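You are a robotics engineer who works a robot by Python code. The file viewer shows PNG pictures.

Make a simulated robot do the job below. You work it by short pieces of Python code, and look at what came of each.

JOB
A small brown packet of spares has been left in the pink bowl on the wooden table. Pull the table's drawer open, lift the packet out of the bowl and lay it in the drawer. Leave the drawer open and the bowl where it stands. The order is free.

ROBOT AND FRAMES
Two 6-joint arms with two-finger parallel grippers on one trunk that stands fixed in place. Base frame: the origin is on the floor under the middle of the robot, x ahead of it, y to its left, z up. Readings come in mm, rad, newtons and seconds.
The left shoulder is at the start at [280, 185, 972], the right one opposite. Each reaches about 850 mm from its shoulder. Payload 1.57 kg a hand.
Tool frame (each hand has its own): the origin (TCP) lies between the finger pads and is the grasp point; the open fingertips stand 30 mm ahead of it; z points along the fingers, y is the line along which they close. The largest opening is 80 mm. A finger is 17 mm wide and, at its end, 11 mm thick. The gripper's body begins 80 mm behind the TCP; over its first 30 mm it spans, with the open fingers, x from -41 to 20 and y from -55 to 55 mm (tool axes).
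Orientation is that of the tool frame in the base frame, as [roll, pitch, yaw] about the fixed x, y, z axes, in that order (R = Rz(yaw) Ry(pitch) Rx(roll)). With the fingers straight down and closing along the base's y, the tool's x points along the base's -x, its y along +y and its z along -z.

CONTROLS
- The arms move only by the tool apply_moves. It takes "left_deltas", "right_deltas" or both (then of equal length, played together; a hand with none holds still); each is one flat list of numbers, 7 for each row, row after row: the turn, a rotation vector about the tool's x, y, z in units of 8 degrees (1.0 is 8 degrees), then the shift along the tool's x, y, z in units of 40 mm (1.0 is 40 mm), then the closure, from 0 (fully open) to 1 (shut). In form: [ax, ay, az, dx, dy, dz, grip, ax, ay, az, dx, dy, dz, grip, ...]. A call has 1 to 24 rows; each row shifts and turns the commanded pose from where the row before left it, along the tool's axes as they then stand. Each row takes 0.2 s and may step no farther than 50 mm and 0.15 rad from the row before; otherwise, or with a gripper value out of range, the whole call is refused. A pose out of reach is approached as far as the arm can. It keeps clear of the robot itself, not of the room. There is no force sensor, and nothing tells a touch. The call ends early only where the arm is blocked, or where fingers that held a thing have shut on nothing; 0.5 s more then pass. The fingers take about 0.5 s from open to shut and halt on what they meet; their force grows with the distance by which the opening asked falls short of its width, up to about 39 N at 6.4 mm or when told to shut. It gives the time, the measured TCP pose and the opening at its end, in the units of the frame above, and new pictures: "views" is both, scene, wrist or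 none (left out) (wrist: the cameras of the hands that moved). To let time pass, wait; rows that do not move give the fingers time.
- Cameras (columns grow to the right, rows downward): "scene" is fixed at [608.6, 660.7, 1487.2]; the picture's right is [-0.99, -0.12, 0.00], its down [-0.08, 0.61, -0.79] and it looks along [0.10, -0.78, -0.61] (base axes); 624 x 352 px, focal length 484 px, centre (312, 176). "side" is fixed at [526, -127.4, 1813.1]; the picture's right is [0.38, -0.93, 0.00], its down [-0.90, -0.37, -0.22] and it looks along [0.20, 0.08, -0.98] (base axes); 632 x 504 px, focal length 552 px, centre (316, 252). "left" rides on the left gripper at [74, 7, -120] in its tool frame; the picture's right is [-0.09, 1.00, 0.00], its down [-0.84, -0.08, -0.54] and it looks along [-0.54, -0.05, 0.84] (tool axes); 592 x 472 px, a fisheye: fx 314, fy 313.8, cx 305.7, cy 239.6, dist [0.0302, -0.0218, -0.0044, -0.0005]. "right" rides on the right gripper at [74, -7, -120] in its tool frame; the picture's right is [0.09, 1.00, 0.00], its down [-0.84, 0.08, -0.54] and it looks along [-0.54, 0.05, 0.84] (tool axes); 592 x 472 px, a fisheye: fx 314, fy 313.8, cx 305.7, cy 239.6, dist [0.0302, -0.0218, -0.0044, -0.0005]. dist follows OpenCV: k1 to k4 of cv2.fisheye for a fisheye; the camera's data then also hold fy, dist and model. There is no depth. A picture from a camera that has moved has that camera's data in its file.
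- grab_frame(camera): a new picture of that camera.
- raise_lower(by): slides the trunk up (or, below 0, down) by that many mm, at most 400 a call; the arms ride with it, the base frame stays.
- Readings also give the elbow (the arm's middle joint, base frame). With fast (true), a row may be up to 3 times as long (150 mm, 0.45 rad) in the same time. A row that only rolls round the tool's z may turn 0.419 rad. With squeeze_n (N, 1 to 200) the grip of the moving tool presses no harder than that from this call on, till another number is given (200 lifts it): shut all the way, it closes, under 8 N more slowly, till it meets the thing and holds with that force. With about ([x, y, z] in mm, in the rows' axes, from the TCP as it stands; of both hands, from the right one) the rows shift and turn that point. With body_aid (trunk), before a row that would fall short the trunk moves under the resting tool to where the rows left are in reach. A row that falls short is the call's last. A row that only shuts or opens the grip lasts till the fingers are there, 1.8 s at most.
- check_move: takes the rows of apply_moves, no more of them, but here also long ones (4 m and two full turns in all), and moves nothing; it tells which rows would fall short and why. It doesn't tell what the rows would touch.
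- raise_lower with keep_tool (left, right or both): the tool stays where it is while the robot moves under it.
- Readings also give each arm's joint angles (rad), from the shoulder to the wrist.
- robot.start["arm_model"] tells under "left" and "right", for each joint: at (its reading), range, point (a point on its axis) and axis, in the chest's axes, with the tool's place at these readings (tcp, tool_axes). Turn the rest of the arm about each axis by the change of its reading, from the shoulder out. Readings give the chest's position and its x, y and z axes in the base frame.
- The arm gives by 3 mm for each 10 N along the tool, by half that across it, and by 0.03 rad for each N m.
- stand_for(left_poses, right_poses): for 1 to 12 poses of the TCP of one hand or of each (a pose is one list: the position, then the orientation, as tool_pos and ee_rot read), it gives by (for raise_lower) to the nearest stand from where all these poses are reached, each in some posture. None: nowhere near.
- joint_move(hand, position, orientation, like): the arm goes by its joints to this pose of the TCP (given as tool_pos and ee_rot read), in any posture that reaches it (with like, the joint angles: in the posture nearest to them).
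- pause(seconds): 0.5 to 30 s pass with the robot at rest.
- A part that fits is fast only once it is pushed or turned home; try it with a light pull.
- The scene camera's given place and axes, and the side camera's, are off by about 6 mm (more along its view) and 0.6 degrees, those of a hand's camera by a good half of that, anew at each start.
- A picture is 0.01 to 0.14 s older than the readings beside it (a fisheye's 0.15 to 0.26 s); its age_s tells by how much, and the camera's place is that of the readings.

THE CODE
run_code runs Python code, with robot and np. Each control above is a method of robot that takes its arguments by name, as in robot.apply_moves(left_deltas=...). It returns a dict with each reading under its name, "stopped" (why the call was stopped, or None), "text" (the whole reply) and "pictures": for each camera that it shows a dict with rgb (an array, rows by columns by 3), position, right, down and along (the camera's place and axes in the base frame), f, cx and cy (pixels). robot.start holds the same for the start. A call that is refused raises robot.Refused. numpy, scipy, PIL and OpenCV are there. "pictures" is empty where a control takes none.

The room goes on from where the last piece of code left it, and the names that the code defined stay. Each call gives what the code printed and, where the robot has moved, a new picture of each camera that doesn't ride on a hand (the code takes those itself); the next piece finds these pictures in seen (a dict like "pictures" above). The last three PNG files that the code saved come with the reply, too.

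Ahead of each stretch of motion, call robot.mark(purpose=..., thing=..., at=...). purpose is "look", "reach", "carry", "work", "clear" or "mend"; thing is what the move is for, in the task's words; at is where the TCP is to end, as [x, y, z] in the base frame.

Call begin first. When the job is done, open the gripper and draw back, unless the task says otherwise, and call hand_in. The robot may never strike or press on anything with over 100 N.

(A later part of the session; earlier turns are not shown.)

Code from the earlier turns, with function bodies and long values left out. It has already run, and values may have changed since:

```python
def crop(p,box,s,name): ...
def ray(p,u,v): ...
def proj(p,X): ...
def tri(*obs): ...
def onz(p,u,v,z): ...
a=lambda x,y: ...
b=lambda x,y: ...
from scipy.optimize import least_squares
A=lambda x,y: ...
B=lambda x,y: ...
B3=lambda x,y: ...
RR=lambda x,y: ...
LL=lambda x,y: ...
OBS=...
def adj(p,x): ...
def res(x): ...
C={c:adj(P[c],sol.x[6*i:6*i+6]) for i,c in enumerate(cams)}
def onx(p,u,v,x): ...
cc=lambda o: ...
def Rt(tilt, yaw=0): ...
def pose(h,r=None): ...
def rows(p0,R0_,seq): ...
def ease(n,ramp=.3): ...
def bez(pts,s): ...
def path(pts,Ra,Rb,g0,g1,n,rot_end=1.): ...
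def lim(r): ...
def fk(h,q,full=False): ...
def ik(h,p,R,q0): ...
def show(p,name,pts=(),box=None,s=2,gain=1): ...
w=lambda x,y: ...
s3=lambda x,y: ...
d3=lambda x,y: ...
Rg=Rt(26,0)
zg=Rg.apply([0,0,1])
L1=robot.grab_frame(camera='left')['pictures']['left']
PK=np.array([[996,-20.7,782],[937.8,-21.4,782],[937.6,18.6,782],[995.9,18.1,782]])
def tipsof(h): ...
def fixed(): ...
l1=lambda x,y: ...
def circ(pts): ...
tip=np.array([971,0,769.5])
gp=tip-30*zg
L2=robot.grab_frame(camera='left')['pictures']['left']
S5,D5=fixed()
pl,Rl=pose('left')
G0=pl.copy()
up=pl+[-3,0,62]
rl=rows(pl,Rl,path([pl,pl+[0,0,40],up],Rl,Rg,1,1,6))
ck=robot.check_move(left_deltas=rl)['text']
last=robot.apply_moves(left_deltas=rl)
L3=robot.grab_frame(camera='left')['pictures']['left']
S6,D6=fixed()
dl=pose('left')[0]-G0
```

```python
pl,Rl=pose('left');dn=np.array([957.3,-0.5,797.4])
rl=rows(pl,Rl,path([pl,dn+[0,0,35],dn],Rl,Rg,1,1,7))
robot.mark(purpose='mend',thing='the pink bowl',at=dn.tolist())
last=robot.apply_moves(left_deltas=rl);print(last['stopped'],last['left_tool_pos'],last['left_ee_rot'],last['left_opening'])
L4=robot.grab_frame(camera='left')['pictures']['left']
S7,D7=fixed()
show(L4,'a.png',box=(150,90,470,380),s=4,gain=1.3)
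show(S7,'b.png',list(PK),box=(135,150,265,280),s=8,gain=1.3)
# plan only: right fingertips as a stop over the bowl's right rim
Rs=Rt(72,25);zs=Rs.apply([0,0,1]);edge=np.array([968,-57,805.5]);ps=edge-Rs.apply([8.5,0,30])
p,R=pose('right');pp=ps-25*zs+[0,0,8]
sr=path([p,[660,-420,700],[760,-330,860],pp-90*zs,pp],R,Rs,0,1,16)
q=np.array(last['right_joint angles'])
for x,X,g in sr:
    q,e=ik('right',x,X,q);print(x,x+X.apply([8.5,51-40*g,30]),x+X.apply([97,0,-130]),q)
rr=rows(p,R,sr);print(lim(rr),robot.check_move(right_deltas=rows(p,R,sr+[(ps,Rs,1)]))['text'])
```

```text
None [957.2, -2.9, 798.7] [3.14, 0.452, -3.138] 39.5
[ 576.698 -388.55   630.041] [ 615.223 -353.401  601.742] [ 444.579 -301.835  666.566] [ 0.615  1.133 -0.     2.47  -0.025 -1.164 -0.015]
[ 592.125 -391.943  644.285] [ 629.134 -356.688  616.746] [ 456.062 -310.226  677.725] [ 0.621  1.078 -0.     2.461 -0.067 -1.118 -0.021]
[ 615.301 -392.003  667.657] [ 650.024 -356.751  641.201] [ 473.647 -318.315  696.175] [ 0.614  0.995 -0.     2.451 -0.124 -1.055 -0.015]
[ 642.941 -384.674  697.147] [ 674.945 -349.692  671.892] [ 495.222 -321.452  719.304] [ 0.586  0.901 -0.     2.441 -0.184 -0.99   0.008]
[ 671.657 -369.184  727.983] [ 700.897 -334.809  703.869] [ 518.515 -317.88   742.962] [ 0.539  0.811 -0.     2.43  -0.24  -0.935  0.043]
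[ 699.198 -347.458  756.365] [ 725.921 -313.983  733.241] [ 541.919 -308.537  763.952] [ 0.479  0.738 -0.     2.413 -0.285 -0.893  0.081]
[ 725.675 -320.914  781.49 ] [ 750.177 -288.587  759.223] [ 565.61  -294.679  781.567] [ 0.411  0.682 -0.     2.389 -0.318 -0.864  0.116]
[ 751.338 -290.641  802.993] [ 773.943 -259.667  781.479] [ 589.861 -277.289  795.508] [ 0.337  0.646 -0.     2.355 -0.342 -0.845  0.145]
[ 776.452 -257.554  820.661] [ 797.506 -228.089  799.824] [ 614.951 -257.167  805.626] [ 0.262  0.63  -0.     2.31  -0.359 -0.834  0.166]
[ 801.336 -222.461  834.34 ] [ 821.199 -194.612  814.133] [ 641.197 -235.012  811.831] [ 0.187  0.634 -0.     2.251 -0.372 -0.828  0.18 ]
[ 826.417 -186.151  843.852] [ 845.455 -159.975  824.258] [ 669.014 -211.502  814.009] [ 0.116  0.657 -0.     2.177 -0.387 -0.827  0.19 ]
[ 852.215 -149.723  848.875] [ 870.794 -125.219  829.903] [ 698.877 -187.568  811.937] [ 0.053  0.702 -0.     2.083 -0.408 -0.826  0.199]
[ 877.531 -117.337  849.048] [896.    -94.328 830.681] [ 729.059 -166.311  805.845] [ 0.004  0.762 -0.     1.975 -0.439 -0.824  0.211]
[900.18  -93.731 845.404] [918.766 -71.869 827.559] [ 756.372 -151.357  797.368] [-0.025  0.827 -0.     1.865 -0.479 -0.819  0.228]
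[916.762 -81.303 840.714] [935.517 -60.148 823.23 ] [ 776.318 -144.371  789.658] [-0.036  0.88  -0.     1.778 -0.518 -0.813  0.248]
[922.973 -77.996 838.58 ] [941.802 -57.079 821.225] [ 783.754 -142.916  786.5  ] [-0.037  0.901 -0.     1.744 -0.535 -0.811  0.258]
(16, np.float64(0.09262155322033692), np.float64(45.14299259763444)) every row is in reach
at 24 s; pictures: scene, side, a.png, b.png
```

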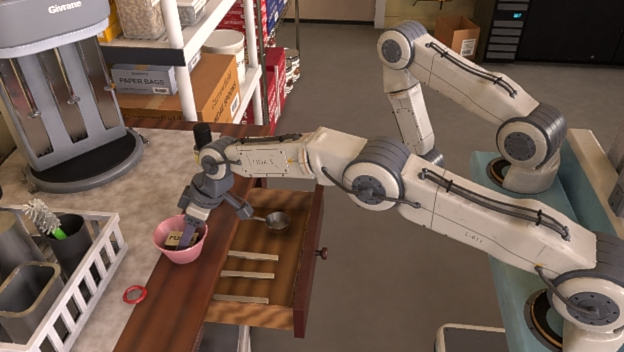

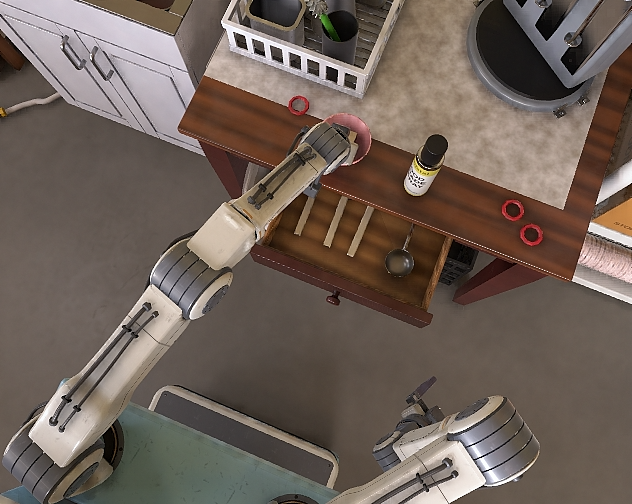

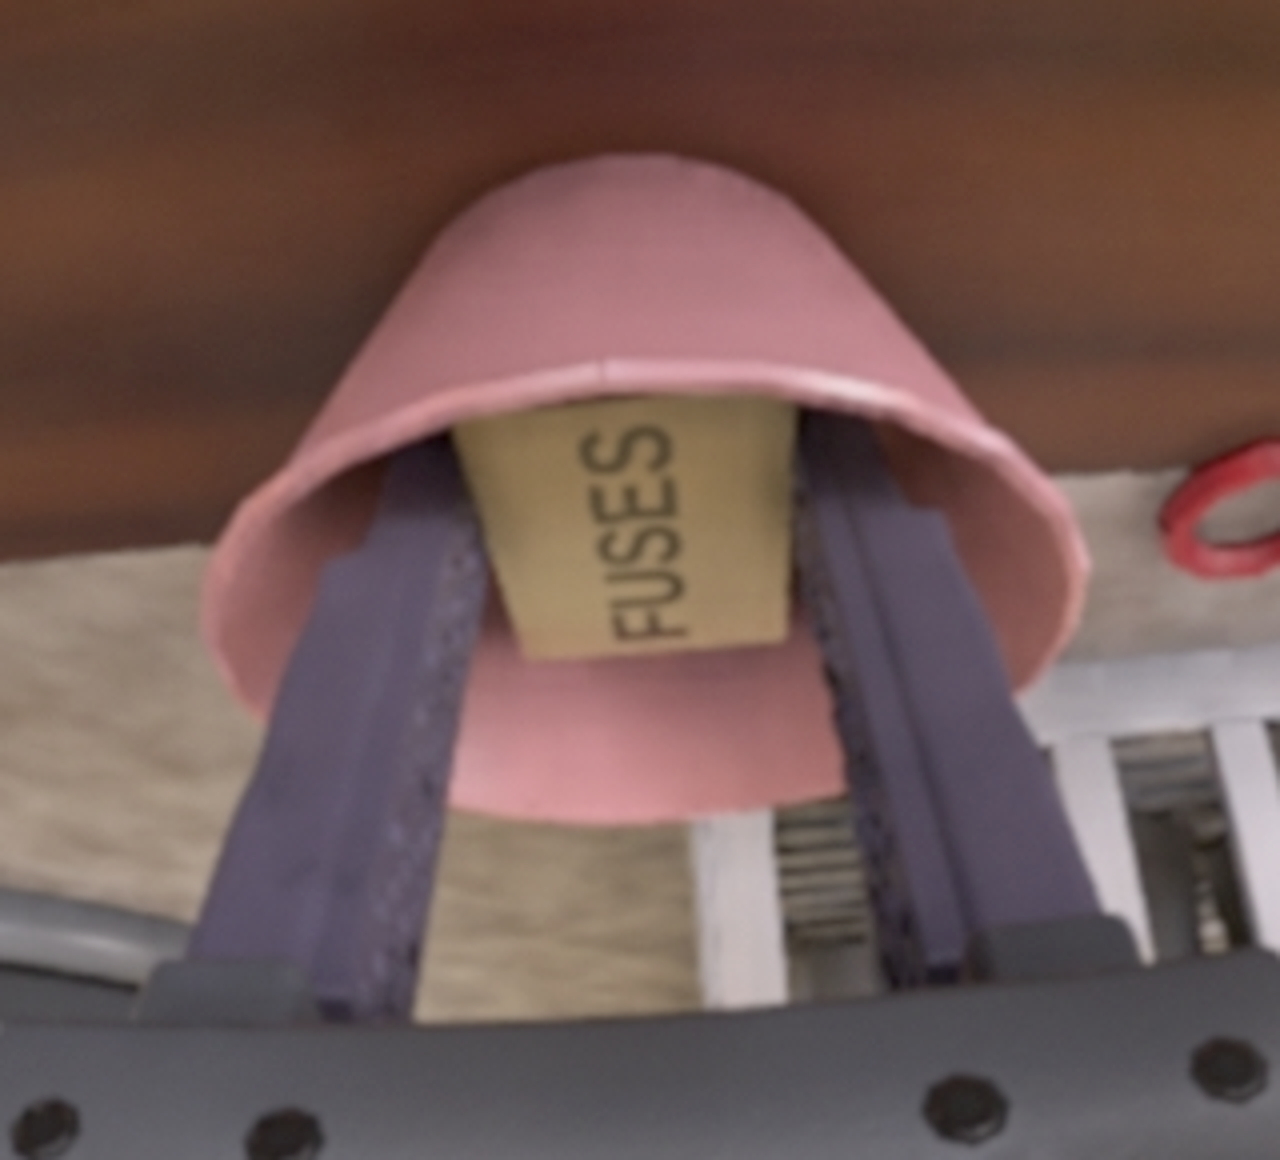

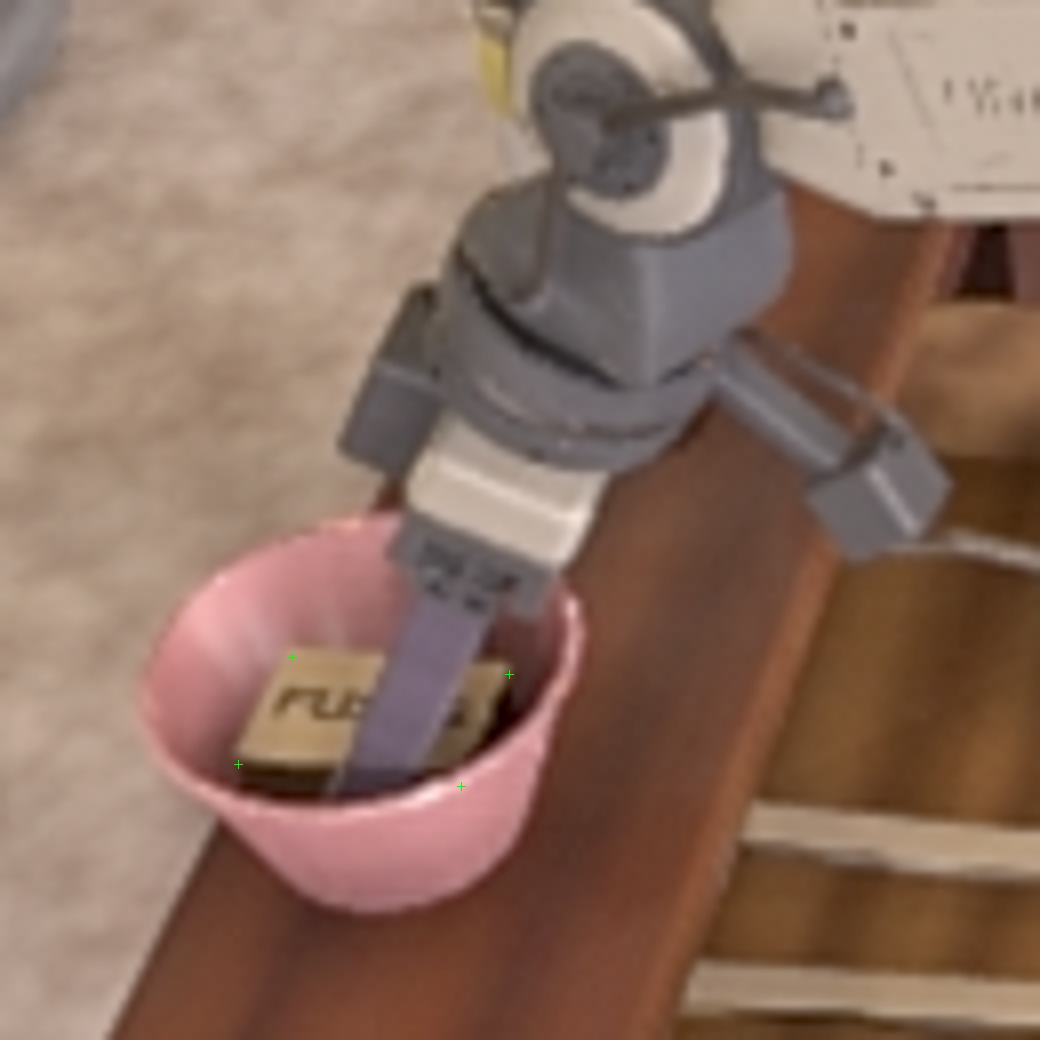

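```python
edge=np.array([968,-59,806]);ps=edge-Rs.apply([8.5,0,30]);pp=ps-18*zs+[0,0,8]
sr=path([p,[630,-420,750],[750,-340,880],pp-90*zs,pp],R,Rs,0,1,17,rot_end=.92)
q=np.array(last['right_joint angles'])
for x,X,g in sr[:9]:
    q,e=ik('right',x,X,q);print(x+X.apply([8.5,51-40*g,30]),x+X.apply([97,0,-130]),q)
rr=rows(p,R,sr);ck=robot.check_move(right_deltas=rows(p,R,sr+[(ps,Rs,1)]))['text'];print(lim(rr),ck);assert 'every row' in ck
robot.mark(purpose='mend',thing='the pink bowl',at=ps.tolist())
last=robot.apply_moves(right_deltas=rr);print(last['text'],pp)
L5=robot.grab_frame(camera='left')['pictures']['left'];R5=robot.grab_frame(camera='right')['pictures']['right']
S8,D8=fixed()
rim=[np.array([969+55*np.cos(t),-3+55*np.sin(t),802]) for t in np.radians(np.arange(0,360,30))]
show(L5,'a.png',rim+tipsof('right'),box=(60,90,470,380),s=3,gain=1.3)
show(R5,'b.png',rim+tipsof('right'),box=(180,60,500,350),s=4,gain=1.3)
show(D8,'c.png',rim+tipsof('right'),box=(280,90,460,270),s=6,gain=1.3)
```

```text
[ 612.693 -353.043  603.031] [ 442.081 -301.413  667.903] [ 0.62   1.131  0.     2.48  -0.028 -1.172 -0.017]
[ 620.049 -356.158  620.997] [ 447.081 -309.465  682.149] [ 0.642  1.07   0.     2.492 -0.08  -1.14  -0.032]
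[ 633.048 -357.867  648.577] [ 456.831 -319.005  703.87 ] [ 0.658  0.976  0.     2.505 -0.153 -1.086 -0.036]
[ 651.687 -354.588  681.924] [ 472.117 -325.81   729.733] [ 0.653  0.866  0.     2.509 -0.233 -1.018 -0.018]
[ 674.599 -344.171  716.036] [ 492.296 -326.82   755.438] [ 0.622  0.762  0.     2.502 -0.309 -0.953  0.024]
[ 699.327 -327.144  746.493] [ 515.34  -321.544  777.316] [ 0.569  0.681  0.     2.482 -0.369 -0.904  0.074]
[ 724.756 -304.825  772.191] [ 540.19  -311.033  794.452] [ 0.502  0.624  0.     2.453 -0.414 -0.873  0.121]
[ 750.406 -278.445  793.076] [ 566.359 -296.452  806.827] [ 0.428  0.593  0.     2.414 -0.443 -0.857  0.157]
[ 776.041 -249.106  809.352] [ 593.603 -278.833  814.688] [ 0.35   0.584  0.     2.365 -0.461 -0.853  0.183]
(17, np.float64(0.09479396526549674), np.float64(44.02664193315796)) every row is in reach
t: 28.4
left_tool_pos: [957.2, -2.6, 798.4]
left_ee_rot: [3.14, 0.452, -3.138]
left_opening: 39.5
left_joint angles: [-0.314, 1.201, 0.0, 0.689, -0.19, 0.826, 0.417]
left_elbow: [587.8, 87.3, 1058.4]
right_tool_pos: [931.7, -78.2, 838.9]
right_ee_rot: [-3.14, 1.258, -2.707]
right_opening: 0.6
right_joint angles: [-0.037, 0.922, 0.0, 1.702, -0.545, -0.791, 0.272]
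right_elbow: [562.0, -173.6, 1141.0]
right joints allow a turn about the tool's z of: [2.618, -3.142]
trunk travel left (down, up): [-567.0, 423.0]
chest position: [279.9, -0.1, 971.3]
chest axes: [[1.0, 0.0, -0.0001], [0.0, 1.0, 0.0], [0.0001, 0.0, 1.0]] [929.007 -77.183 836.917]
at 28 s; pictures: scene, side, a.png, b.png, c.png
```

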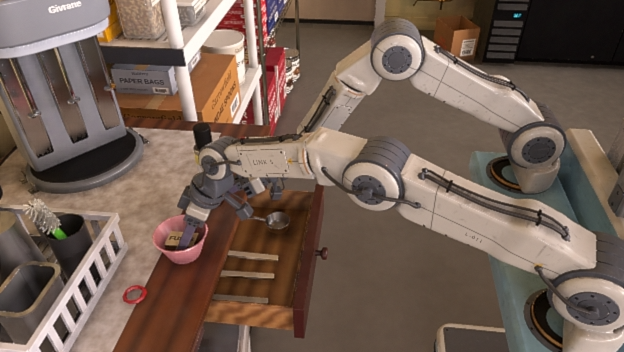

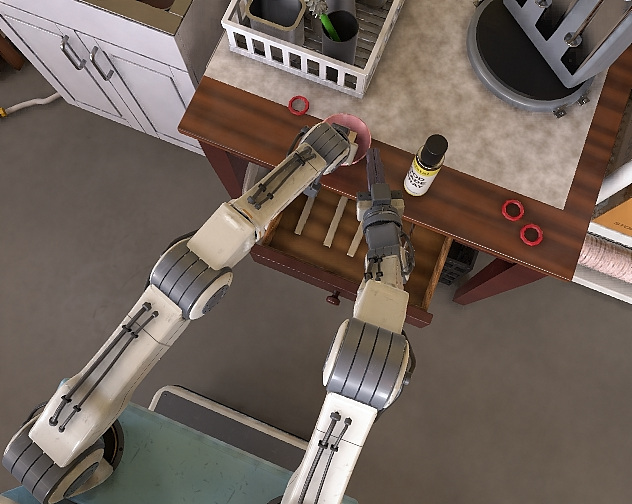

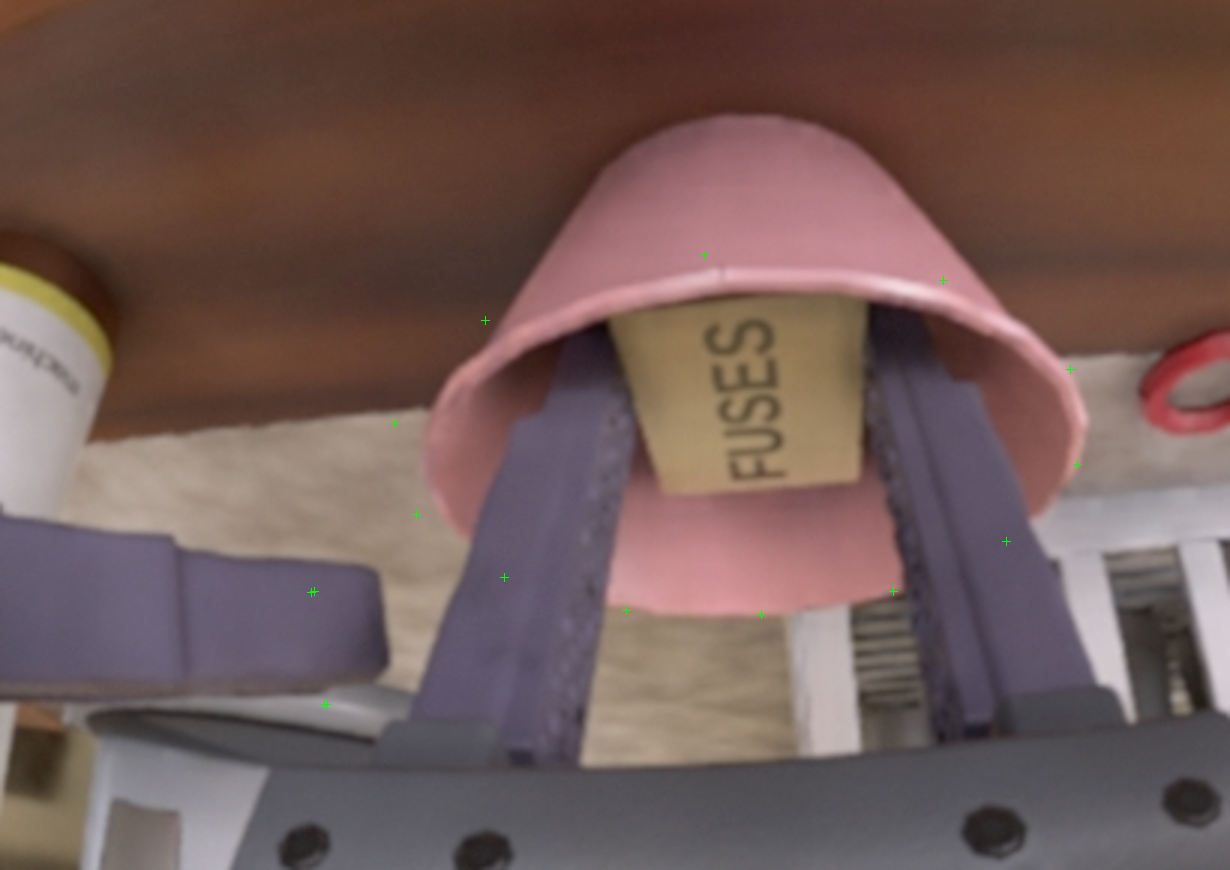

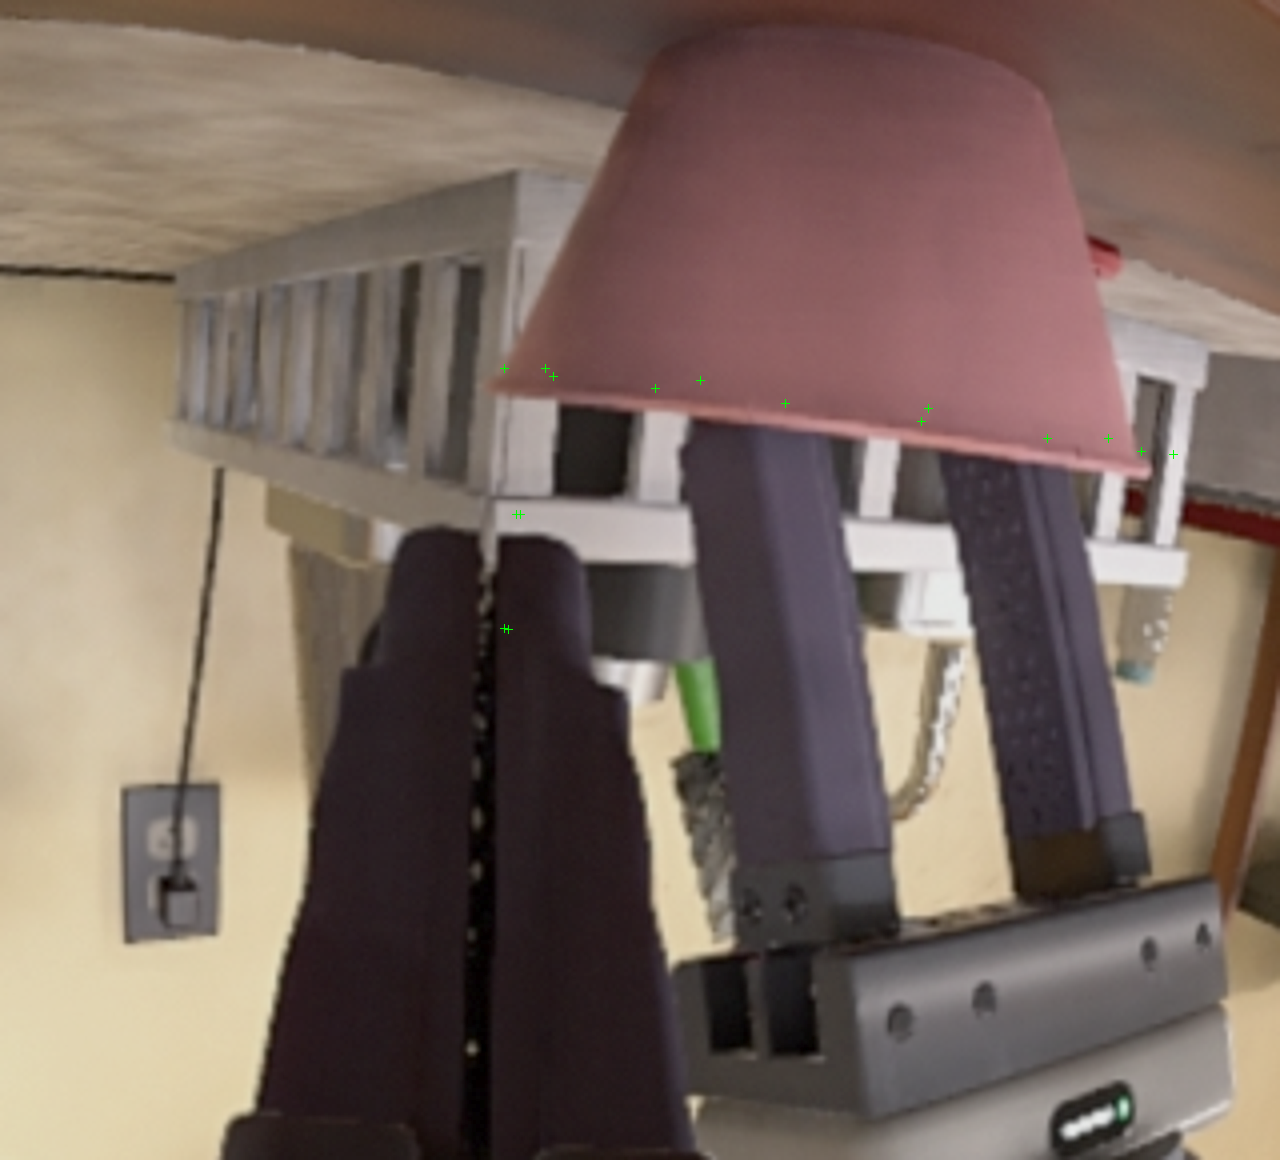

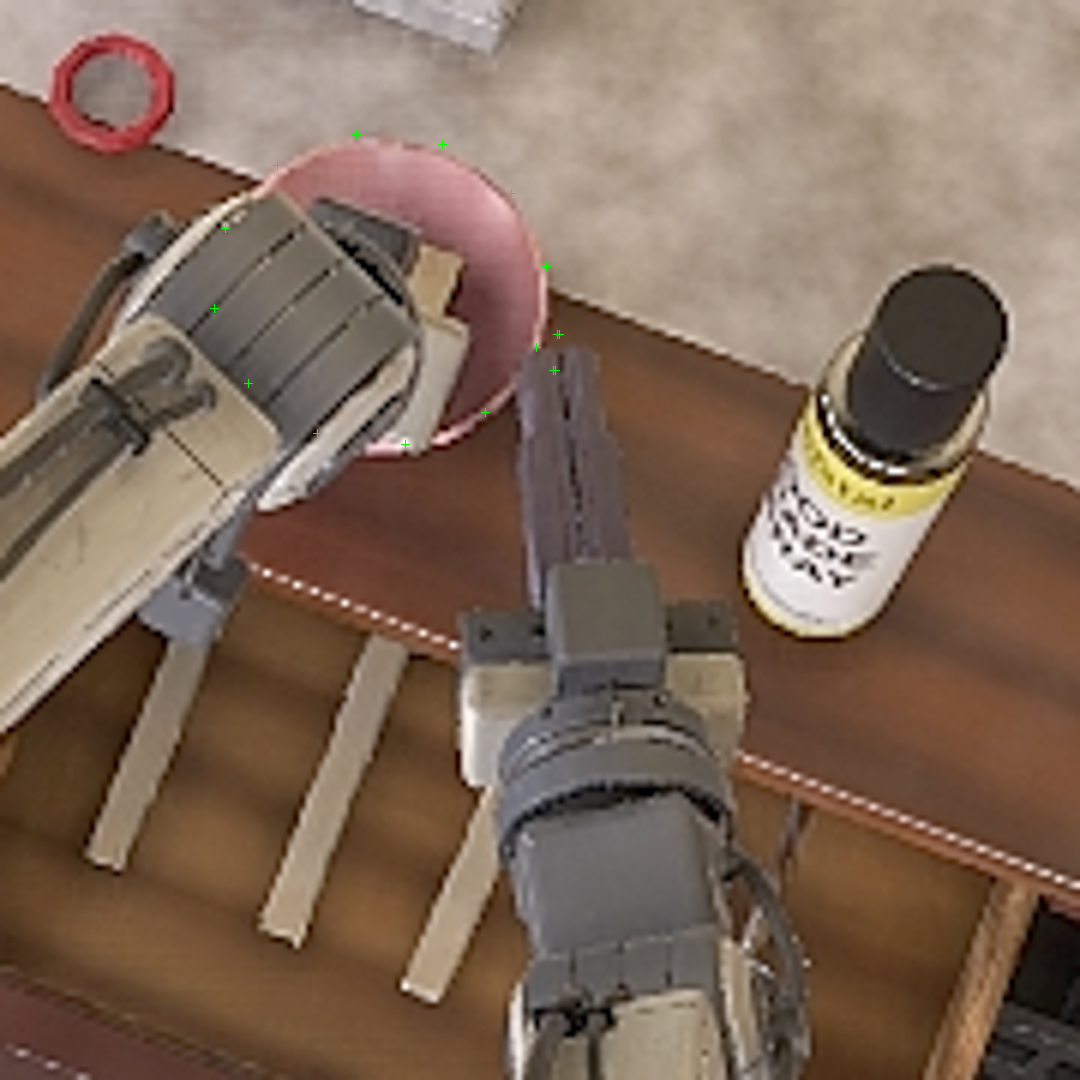

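```python
edge=np.array([967,-56.5,804.3]);ps=edge-Rs.apply([8.5,0,30])
p,R=pose('right');rr=rows(p,R,path([p,ps+[0,0,10],ps],R,Rs,1,1,4))
ck=robot.check_move(right_deltas=rr)['text'];assert 'every row' in ck,ck
robot.mark(purpose='mend',thing='the pink bowl',at=ps.tolist())
last=robot.apply_moves(right_deltas=rr);print(last['stopped'],last['right_tool_pos'],ps,last['left_tool_pos'])
R6=robot.grab_frame(camera='right')['pictures']['right'];show(R6,'a.png',box=(180,60,500,350),s=3,gain=1.3)
assert last['stopped'] is None and np.linalg.norm(pose('right')[0]-ps)<4
pl,Rl=pose('left');up=pl+[0,1,22]
robot.mark(purpose='carry',thing='the brown packet of spares',at=up.tolist())
last=robot.apply_moves(left_deltas=rows(pl,Rl,[(pl+(up-pl)*k,Rl,1) for k in(.08,.22,.42,.7,1)]),squeeze_n=26)
print(last['stopped'],last['left_tool_pos'],last['left_ee_rot'],last['left_opening'],last['right_tool_pos'])
R7=robot.grab_frame(camera='right')['pictures']['right'];show(R7,'b.png',box=(180,60,500,350),s=3,gain=1.3)
L7=robot.grab_frame(camera='left')['pictures']['left'];show(L7,'c.png',box=(100,60,470,380),s=3,gain=1.3)
```

```text
None [943.5, -66.6, 820.9] [943.522 -67.448 821.654] [957.1, -2.7, 798.4]
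None [956.7, 0.5, 818.6] [3.14, 0.454, -3.138] 38.9 [943.5, -67.3, 821.2]
at 31 s; pictures: scene, side, a.png, b.png, c.png
```

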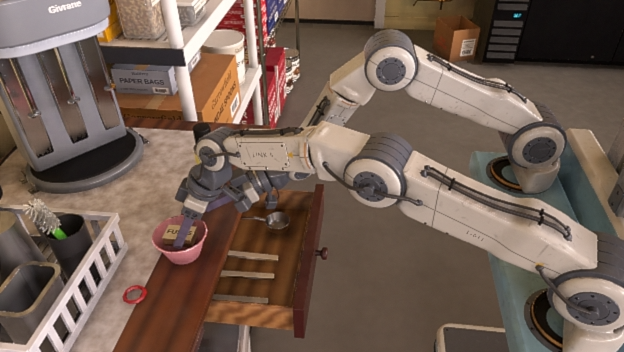

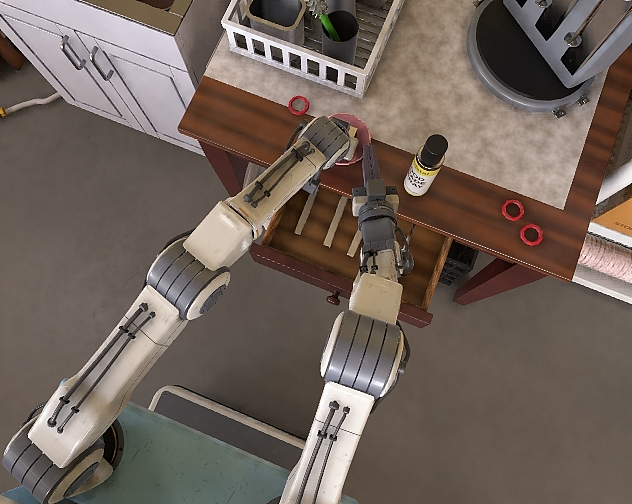

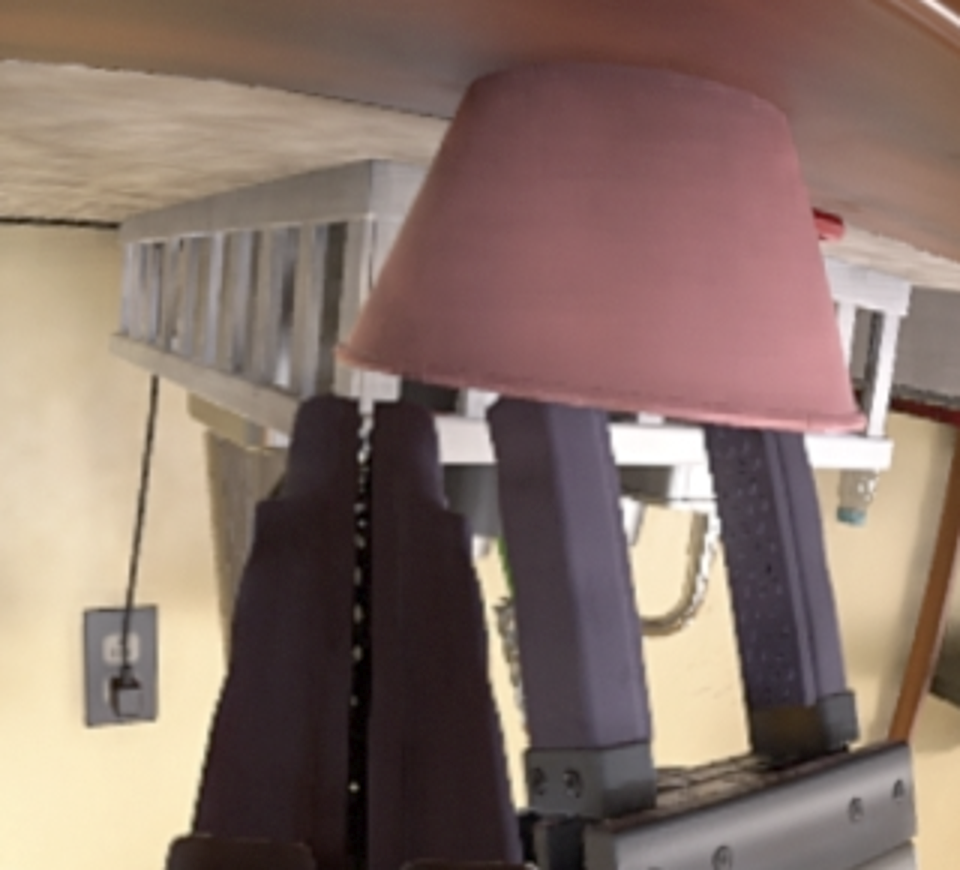

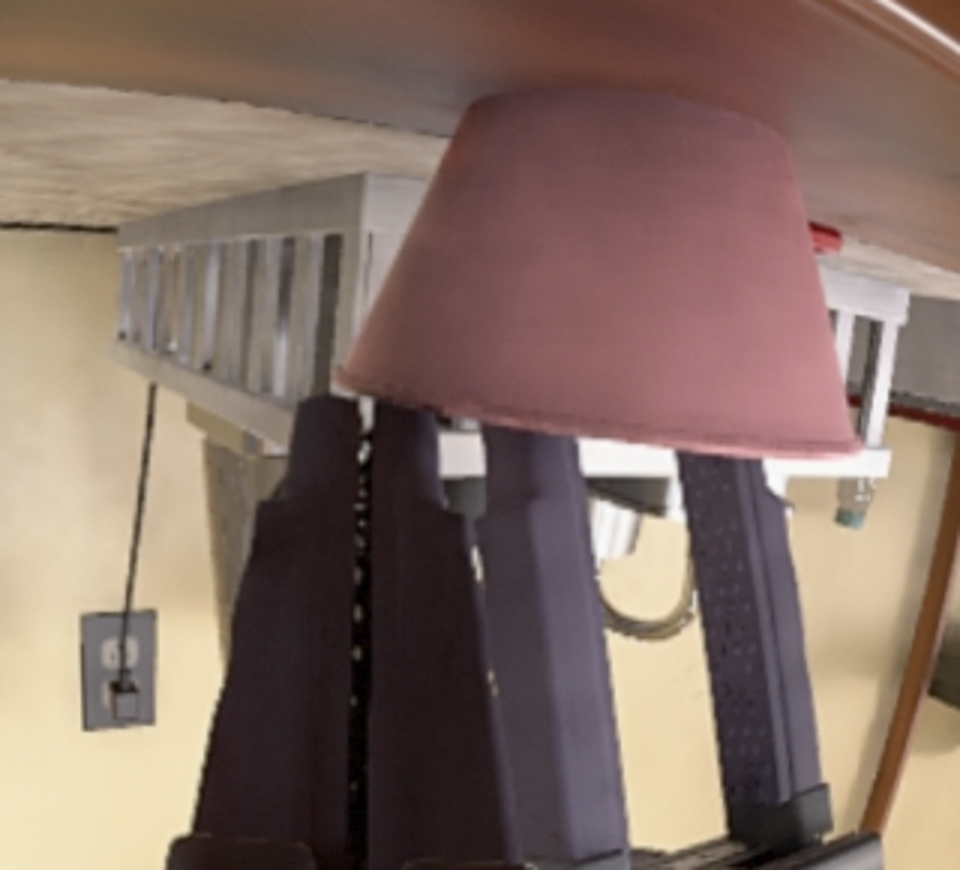

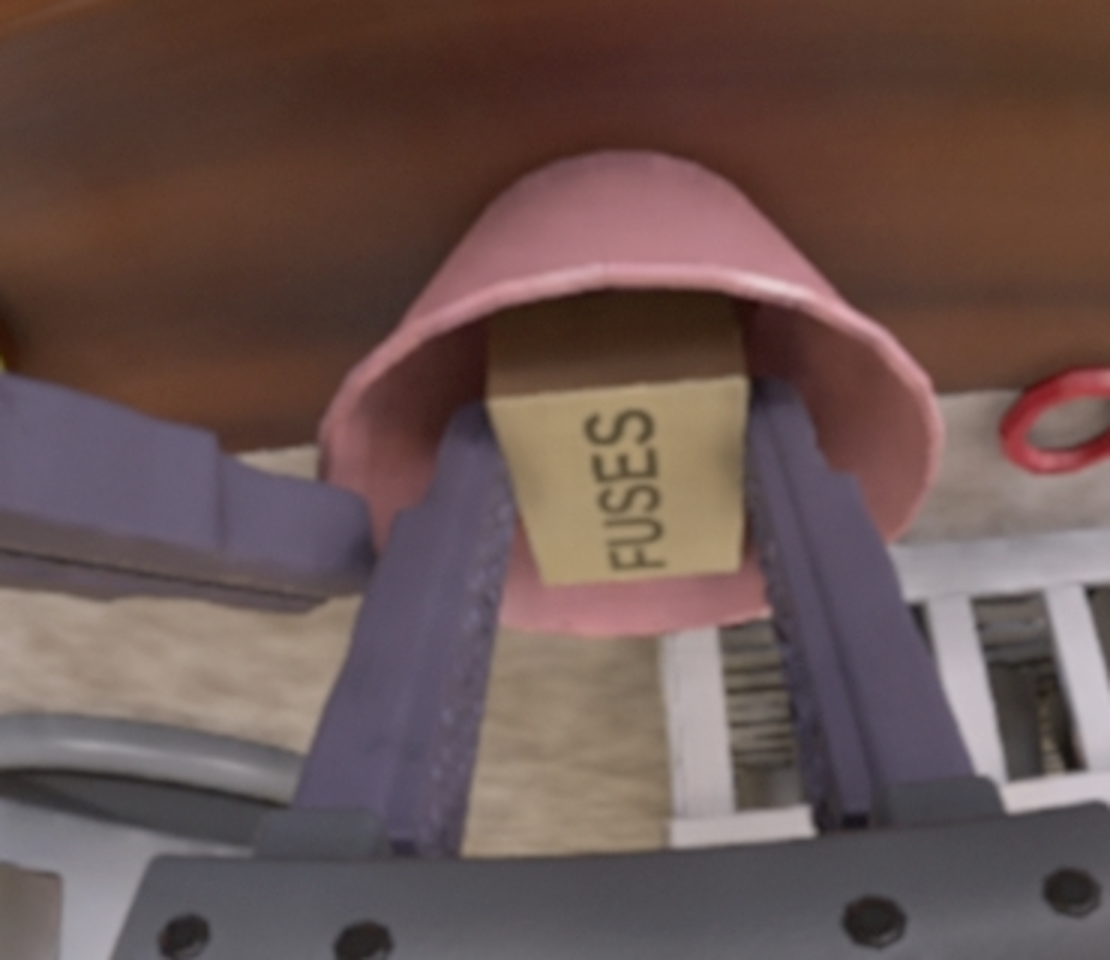

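```python
p,R=pose('right');pe=np.array([745,-390,835.]);Re=Rt(64,-14)
sr=path([p,p-25*zs+[0,0,22],p-170*zs-[0,0,10],[760,-260,845],pe],R,Re,1,1,12)
sr=[(x,X,float(np.clip(1-(i-4)/5,0,1))) for i,(x,X,g) in enumerate(sr)]
rr=rows(p,R,sr);ck=robot.check_move(right_deltas=rr)['text'];print(lim(rr),ck);assert 'every row' in ck
for x,X,g in sr: assert min(np.linalg.norm((x+X.apply(k))[:2]-[954,-171]) for k in([0,-55,-80],[0,-51+40*g,30]))>55
robot.mark(purpose='clear',thing='the pink bowl',at=pe.tolist())
last=robot.apply_moves(right_deltas=rr);print(last['stopped'],last['right_tool_pos'],last['right_opening'])
assert last['stopped'] is None
pl,Rl=pose('left');hov=np.array([826,-134,730.])
sq=path([pl,pl+[0,0,110],[930,-10,930],[815,-100,900],[818,-134,840],hov],Rl,Rg,1,1,16)
q=np.array(last['left_joint angles'])
for x,X,g in sq:
    q,e=ik('left',x,X,q);print(x,q)
ck=robot.check_move(left_deltas=rows(pl,Rl,sq+[(hov-[0,0,55],Rg,1)]))['text'];print(lim(rows(pl,Rl,sq)),ck)
assert 'every row' in ck
for x,X,g in sq:   # packet's underside, taken as 54 mm under the TCP, against rim and table
    d=np.linalg.norm(x[:2]-pl[:2]);assert d<14 or d>100 or x[2]-54>812,x
    assert x[0]+42<880 or x[2]-54>765,x
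robot.mark(purpose='carry',thing='the brown packet of spares',at=[827,-134,688])
last=robot.apply_moves(left_deltas=rows(pl,Rl,sq));print(last['text'])
L8=robot.grab_frame(camera='left')['pictures']['left'];S9,D9=fixed();L8=robot.grab_frame(camera='left')['pictures']['left']
dl=pose('left')[0]-G0
show(L8,'a.png',gain=1.3)
show(S9,'b.png',list(PK+dl),box=(205,175,315,285),s=10,gain=1.4)
show(D9,'c.png',list(PK+dl),box=(320,180,440,300),s=8,gain=1.4)
```

```text
(12, np.float64(0.07318657015678912), np.float64(42.82186291143994)) every row is in reach
None [748.2, -392.0, 835.0] 80.0
[956.778   0.291 823.605] [-0.31   1.171 -0.     0.66  -0.178  0.884  0.397]
[956.414   0.13  837.49 ] [-0.31   1.156 -0.     0.643 -0.173  0.915  0.39 ]
[954.446  -0.877 858.87 ] [-0.313  1.13  -0.     0.624 -0.169  0.96   0.383]
[947.162  -5.225 884.179] [-0.323  1.079 -0.     0.644 -0.17   0.993  0.389]
[928.974 -17.732 902.535] [-0.353  0.987 -0.     0.766 -0.188  0.968  0.43 ]
[905.967 -35.519 905.587] [-0.396  0.907  0.     0.914 -0.219  0.91   0.498]
[884.104 -54.198 899.469] [-0.442  0.857  0.     1.033 -0.254  0.853  0.573]
[864.522 -72.68  887.611] [-0.488  0.832  0.     1.124 -0.292  0.801  0.653]
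[847.915 -90.297 870.899] [-0.53   0.829  0.     1.189 -0.332  0.754  0.733]
[ 835.217 -106.054  849.568] [-0.567  0.847  0.     1.231 -0.372  0.708  0.809]
[ 827.233 -118.684  824.25 ] [-0.595  0.884  0.     1.251 -0.411  0.665  0.877]
[ 823.832 -127.303  796.481] [-0.611  0.935  0.     1.251 -0.446  0.624  0.933]
[ 823.66  -131.843  770.049] [-0.618  0.989  0.     1.239 -0.476  0.588  0.974]
[ 824.708 -133.576  748.64 ] [-0.62   1.035  0.     1.224 -0.499  0.561  1.003]
[ 825.653 -133.974  734.79 ] [-0.619  1.065  0.     1.213 -0.513  0.544  1.019]
[ 826. -134.  730.] [-0.619  1.076  0.     1.209 -0.518  0.539  1.025]
(16, np.float64(0.0003611130319258424), np.float64(29.42244271673077)) every row is in reach
t: 37.5
left_tool_pos: [826.4, -135.8, 731.9]
left_ee_rot: [3.141, 0.448, -3.137]
left_opening: 38.9
left_joint angles: [-0.621, 1.08, 0.0, 1.192, -0.503, 0.555, 1.012]
left_elbow: [529.4, 7.7, 1096.1]
right_tool_pos: [748.4, -391.7, 835.0]
right_ee_rot: [-3.142, 1.116, 2.906]
right_opening: 80.0
right_joint angles: [0.531, 0.642, 0.0, 2.311, -0.33, -0.935, 0.068]
right_elbow: [475.0, -298.5, 1212.7]
left joints allow a turn about the tool's z of: [4.014, -1.92]
trunk travel left (down, up): [-567.0, 423.0]
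chest position: [279.9, -0.2, 971.3]
chest axes: [[1.0, 0.0, -0.0001], [0.0, 1.0, 0.0001], [0.0001, -0.0001, 1.0]]
at 38 s; pictures: scene, side, a.png, b.png, c.png
```

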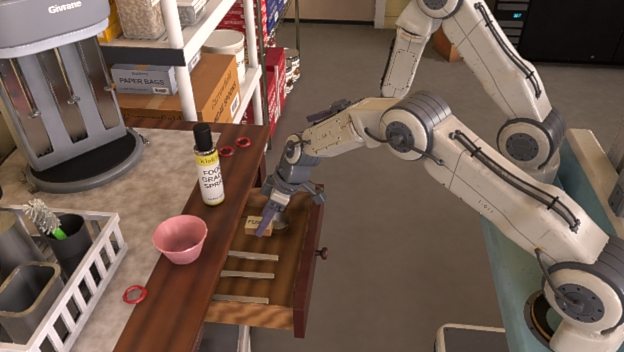

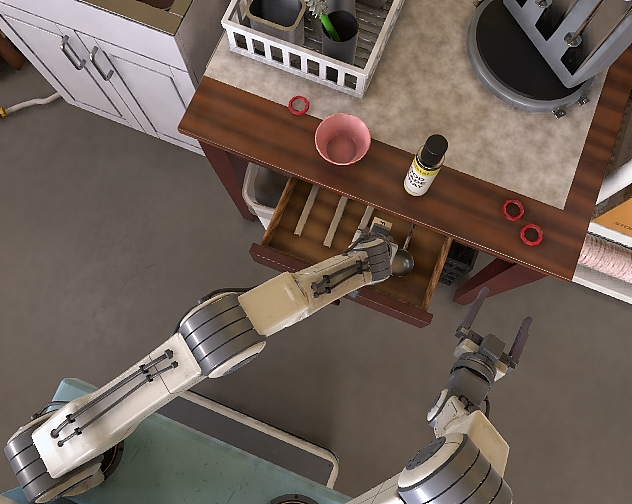

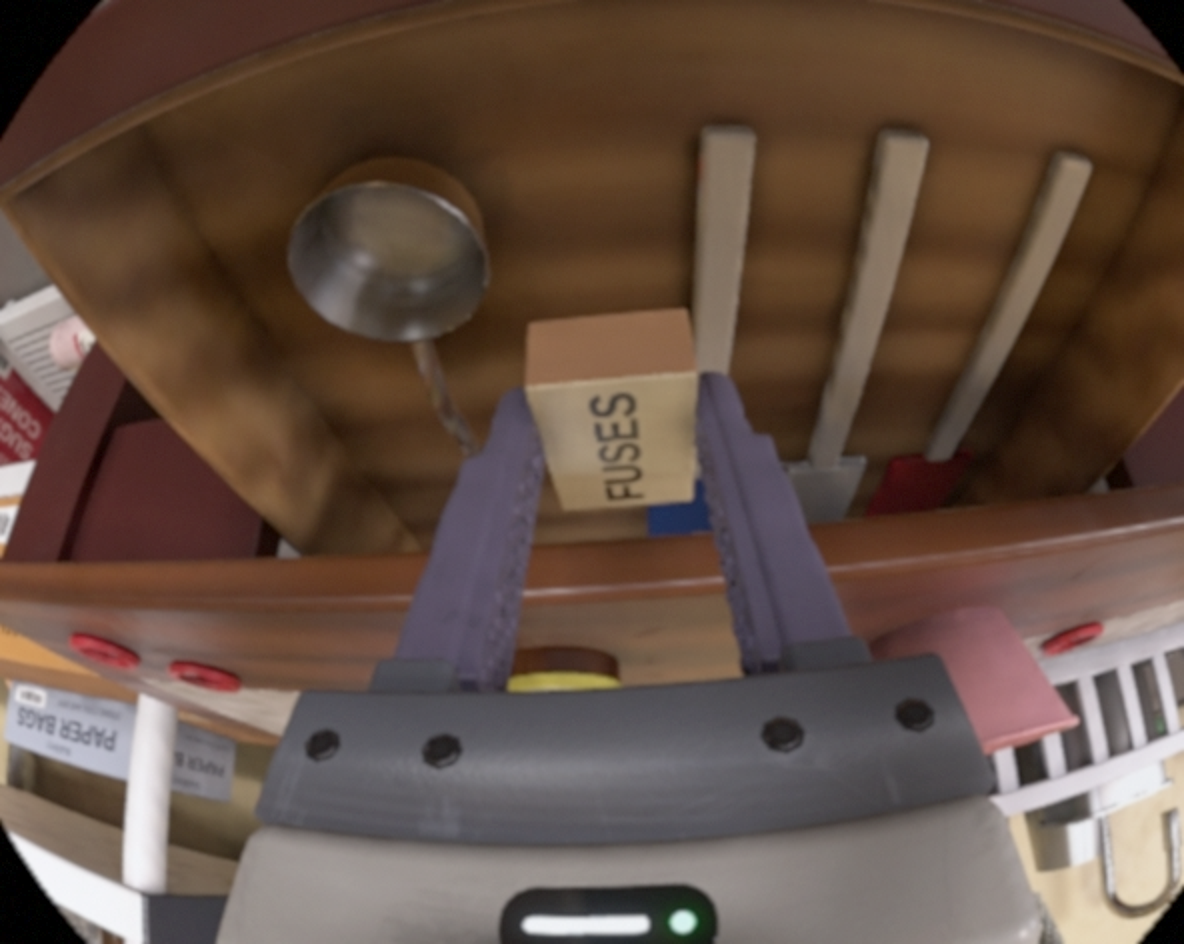

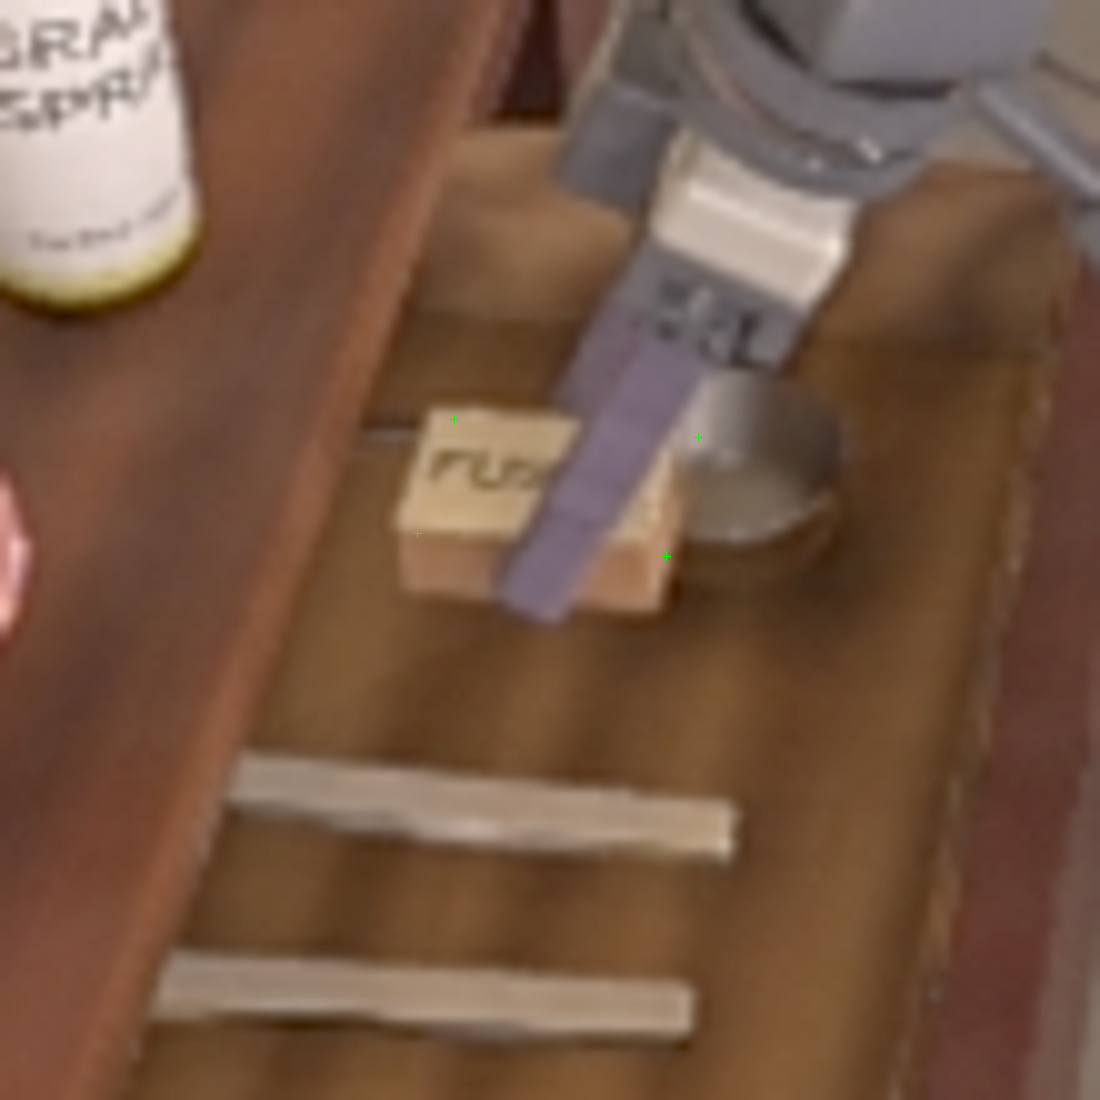

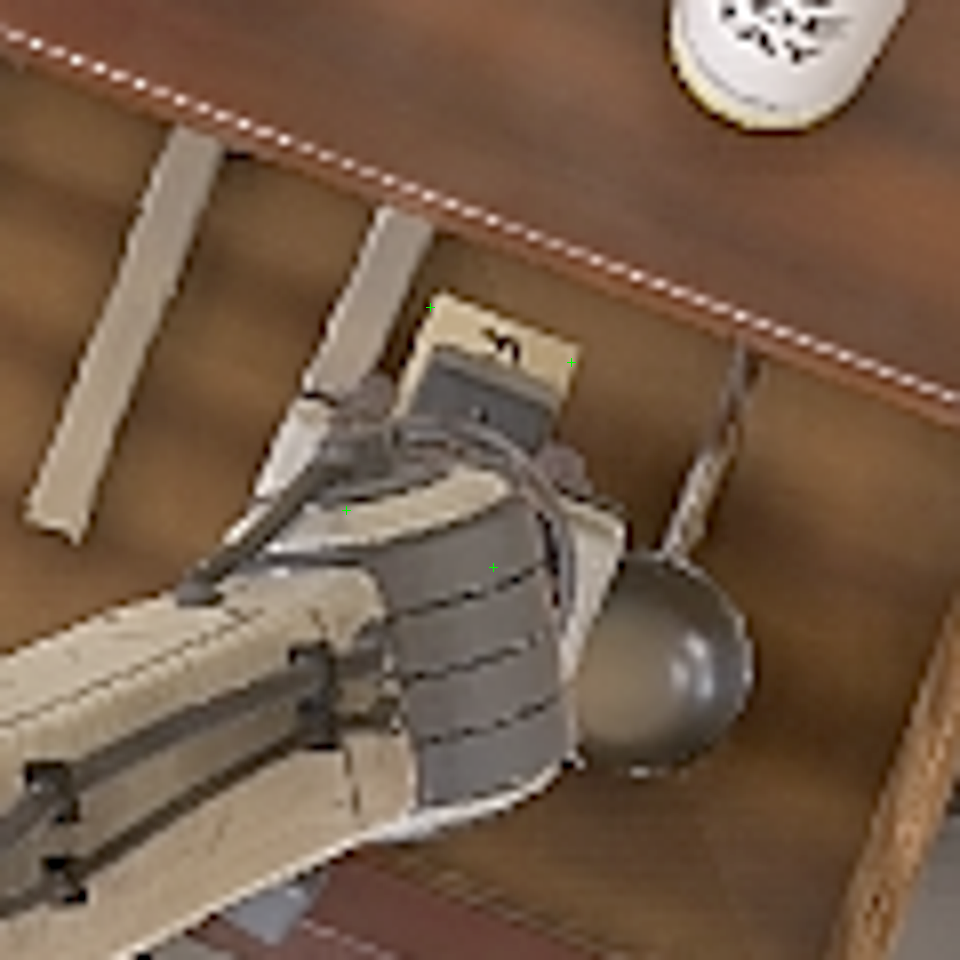

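```python
def ony(p,u,v,y):
    o,d=ray(p,u,v);return o+d*(y-o[1])/d[1]
p0,R0l=pose('left',robot.start);pl,Rl=pose('left')
for x,y in[(632,563),(693,505),(563,505)]:
    k=R0l.inv().apply(ony(C['scene'],310+x/5-.5,y/5-.5,156)-p0);print('cam corner',k,pl+Rl.apply(k))
print('tip check',R0l.inv().apply(ony(C['scene'],310+257/5-.5,1090/5-.5,186)-p0))
l8=lambda x,y:(L8,x/2-.5-3,y/2-.5)
s9=lambda x,y:(S9,205+x/10-.5,175+y/10-.5)
print('near-left bottom',tri(l8(687,309),s9(660,612)),'top',tri(l8(697,371),s9(655,547)),'far-left top',tri(l8(695,500),s9(396,527)))
print('scene on y',[ony(*s9(x,y),-116.3) for x,y in[(396,527),(403,592),(655,547),(660,612)]])
print('wrist on y',[ony(*l8(x,y),yy) for x,y,yy in[(687,309,-116.3),(528,324,-155.3),(697,371,-116.3),(526,387,-155.3)]])
print('handle3',tri(l8(703,131),s3(593,500),d3(575,665)),tri(l8(755,133),s3(590,519),d3(549,655)))
print('ladle',tri(l8(388,260),s3(591,360),d3(759,689)))
for z in(632,636,640,644):print(z,[onz(*l8(x,y),z) for x,y in[(147,125),(215,275),(340,440)]],onz(*s3(590,312),z))
show(L8,'a.png',box=(240,40,480,270),s=5,gain=1.5)
```

```text
cam corner [  76.417   18.75  -116.013] [ 707.182 -117.666  803.373]
cam corner [  87.764   18.773 -132.012] [ 690.025 -117.731  812.878]
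cam corner [  58.697   18.699 -130.206] [ 717.006 -117.681  823.841]
tip check [-1.476 48.609 31.803]
near-left bottom (array([ 809.701, -117.005,  698.003]), array([1.04, 1.04])) top (array([ 809.437, -117.138,  718.393]), array([0.717, 0.717])) far-left top (array([ 869.33 , -116.428,  717.436]), array([0.174, 0.174]))
scene on y [array([ 869.332, -116.3  ,  717.782]), array([ 869.611, -116.3  ,  696.924]), array([ 808.874, -116.3  ,  718.431]), array([ 808.928, -116.3  ,  697.648])]
wrist on y [array([ 819.913, -116.3  ,  688.549]), array([ 809.927, -155.3  ,  699.586]), array([ 819.55 , -116.3  ,  710.444]), array([ 812.261, -155.3  ,  717.363])]
handle3 (array([ 791.214, -106.627,  646.518]), array([0.524, 1.567, 1.128])) (array([791.003, -91.77 , 647.018]), array([0.69 , 0.728, 1.279]))
ladle (array([ 809.881, -200.518,  667.793]), array([2.883, 1.942, 1.109]))
632 [array([ 755.298, -278.428,  632.   ]), array([ 823.432, -285.884,  632.   ]), array([ 935.797, -280.251,  632.   ])] [ 828.317 -286.93   632.   ]
636 [array([ 754.203, -275.056,  636.   ]), array([ 820.79 , -282.344,  636.   ]), array([ 930.602, -276.838,  636.   ])] [ 827.307 -282.514  636.   ]
640 [array([ 753.108, -271.685,  640.   ]), array([ 818.147, -278.803,  640.   ]), array([ 925.408, -273.426,  640.   ])] [ 826.296 -278.097  640.   ]
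644 [array([ 752.014, -268.313,  644.   ]), array([ 815.505, -275.262,  644.   ]), array([ 920.213, -270.013,  644.   ])] [ 825.285 -273.681  644.   ]
at 38 s; pictures: a.png
```

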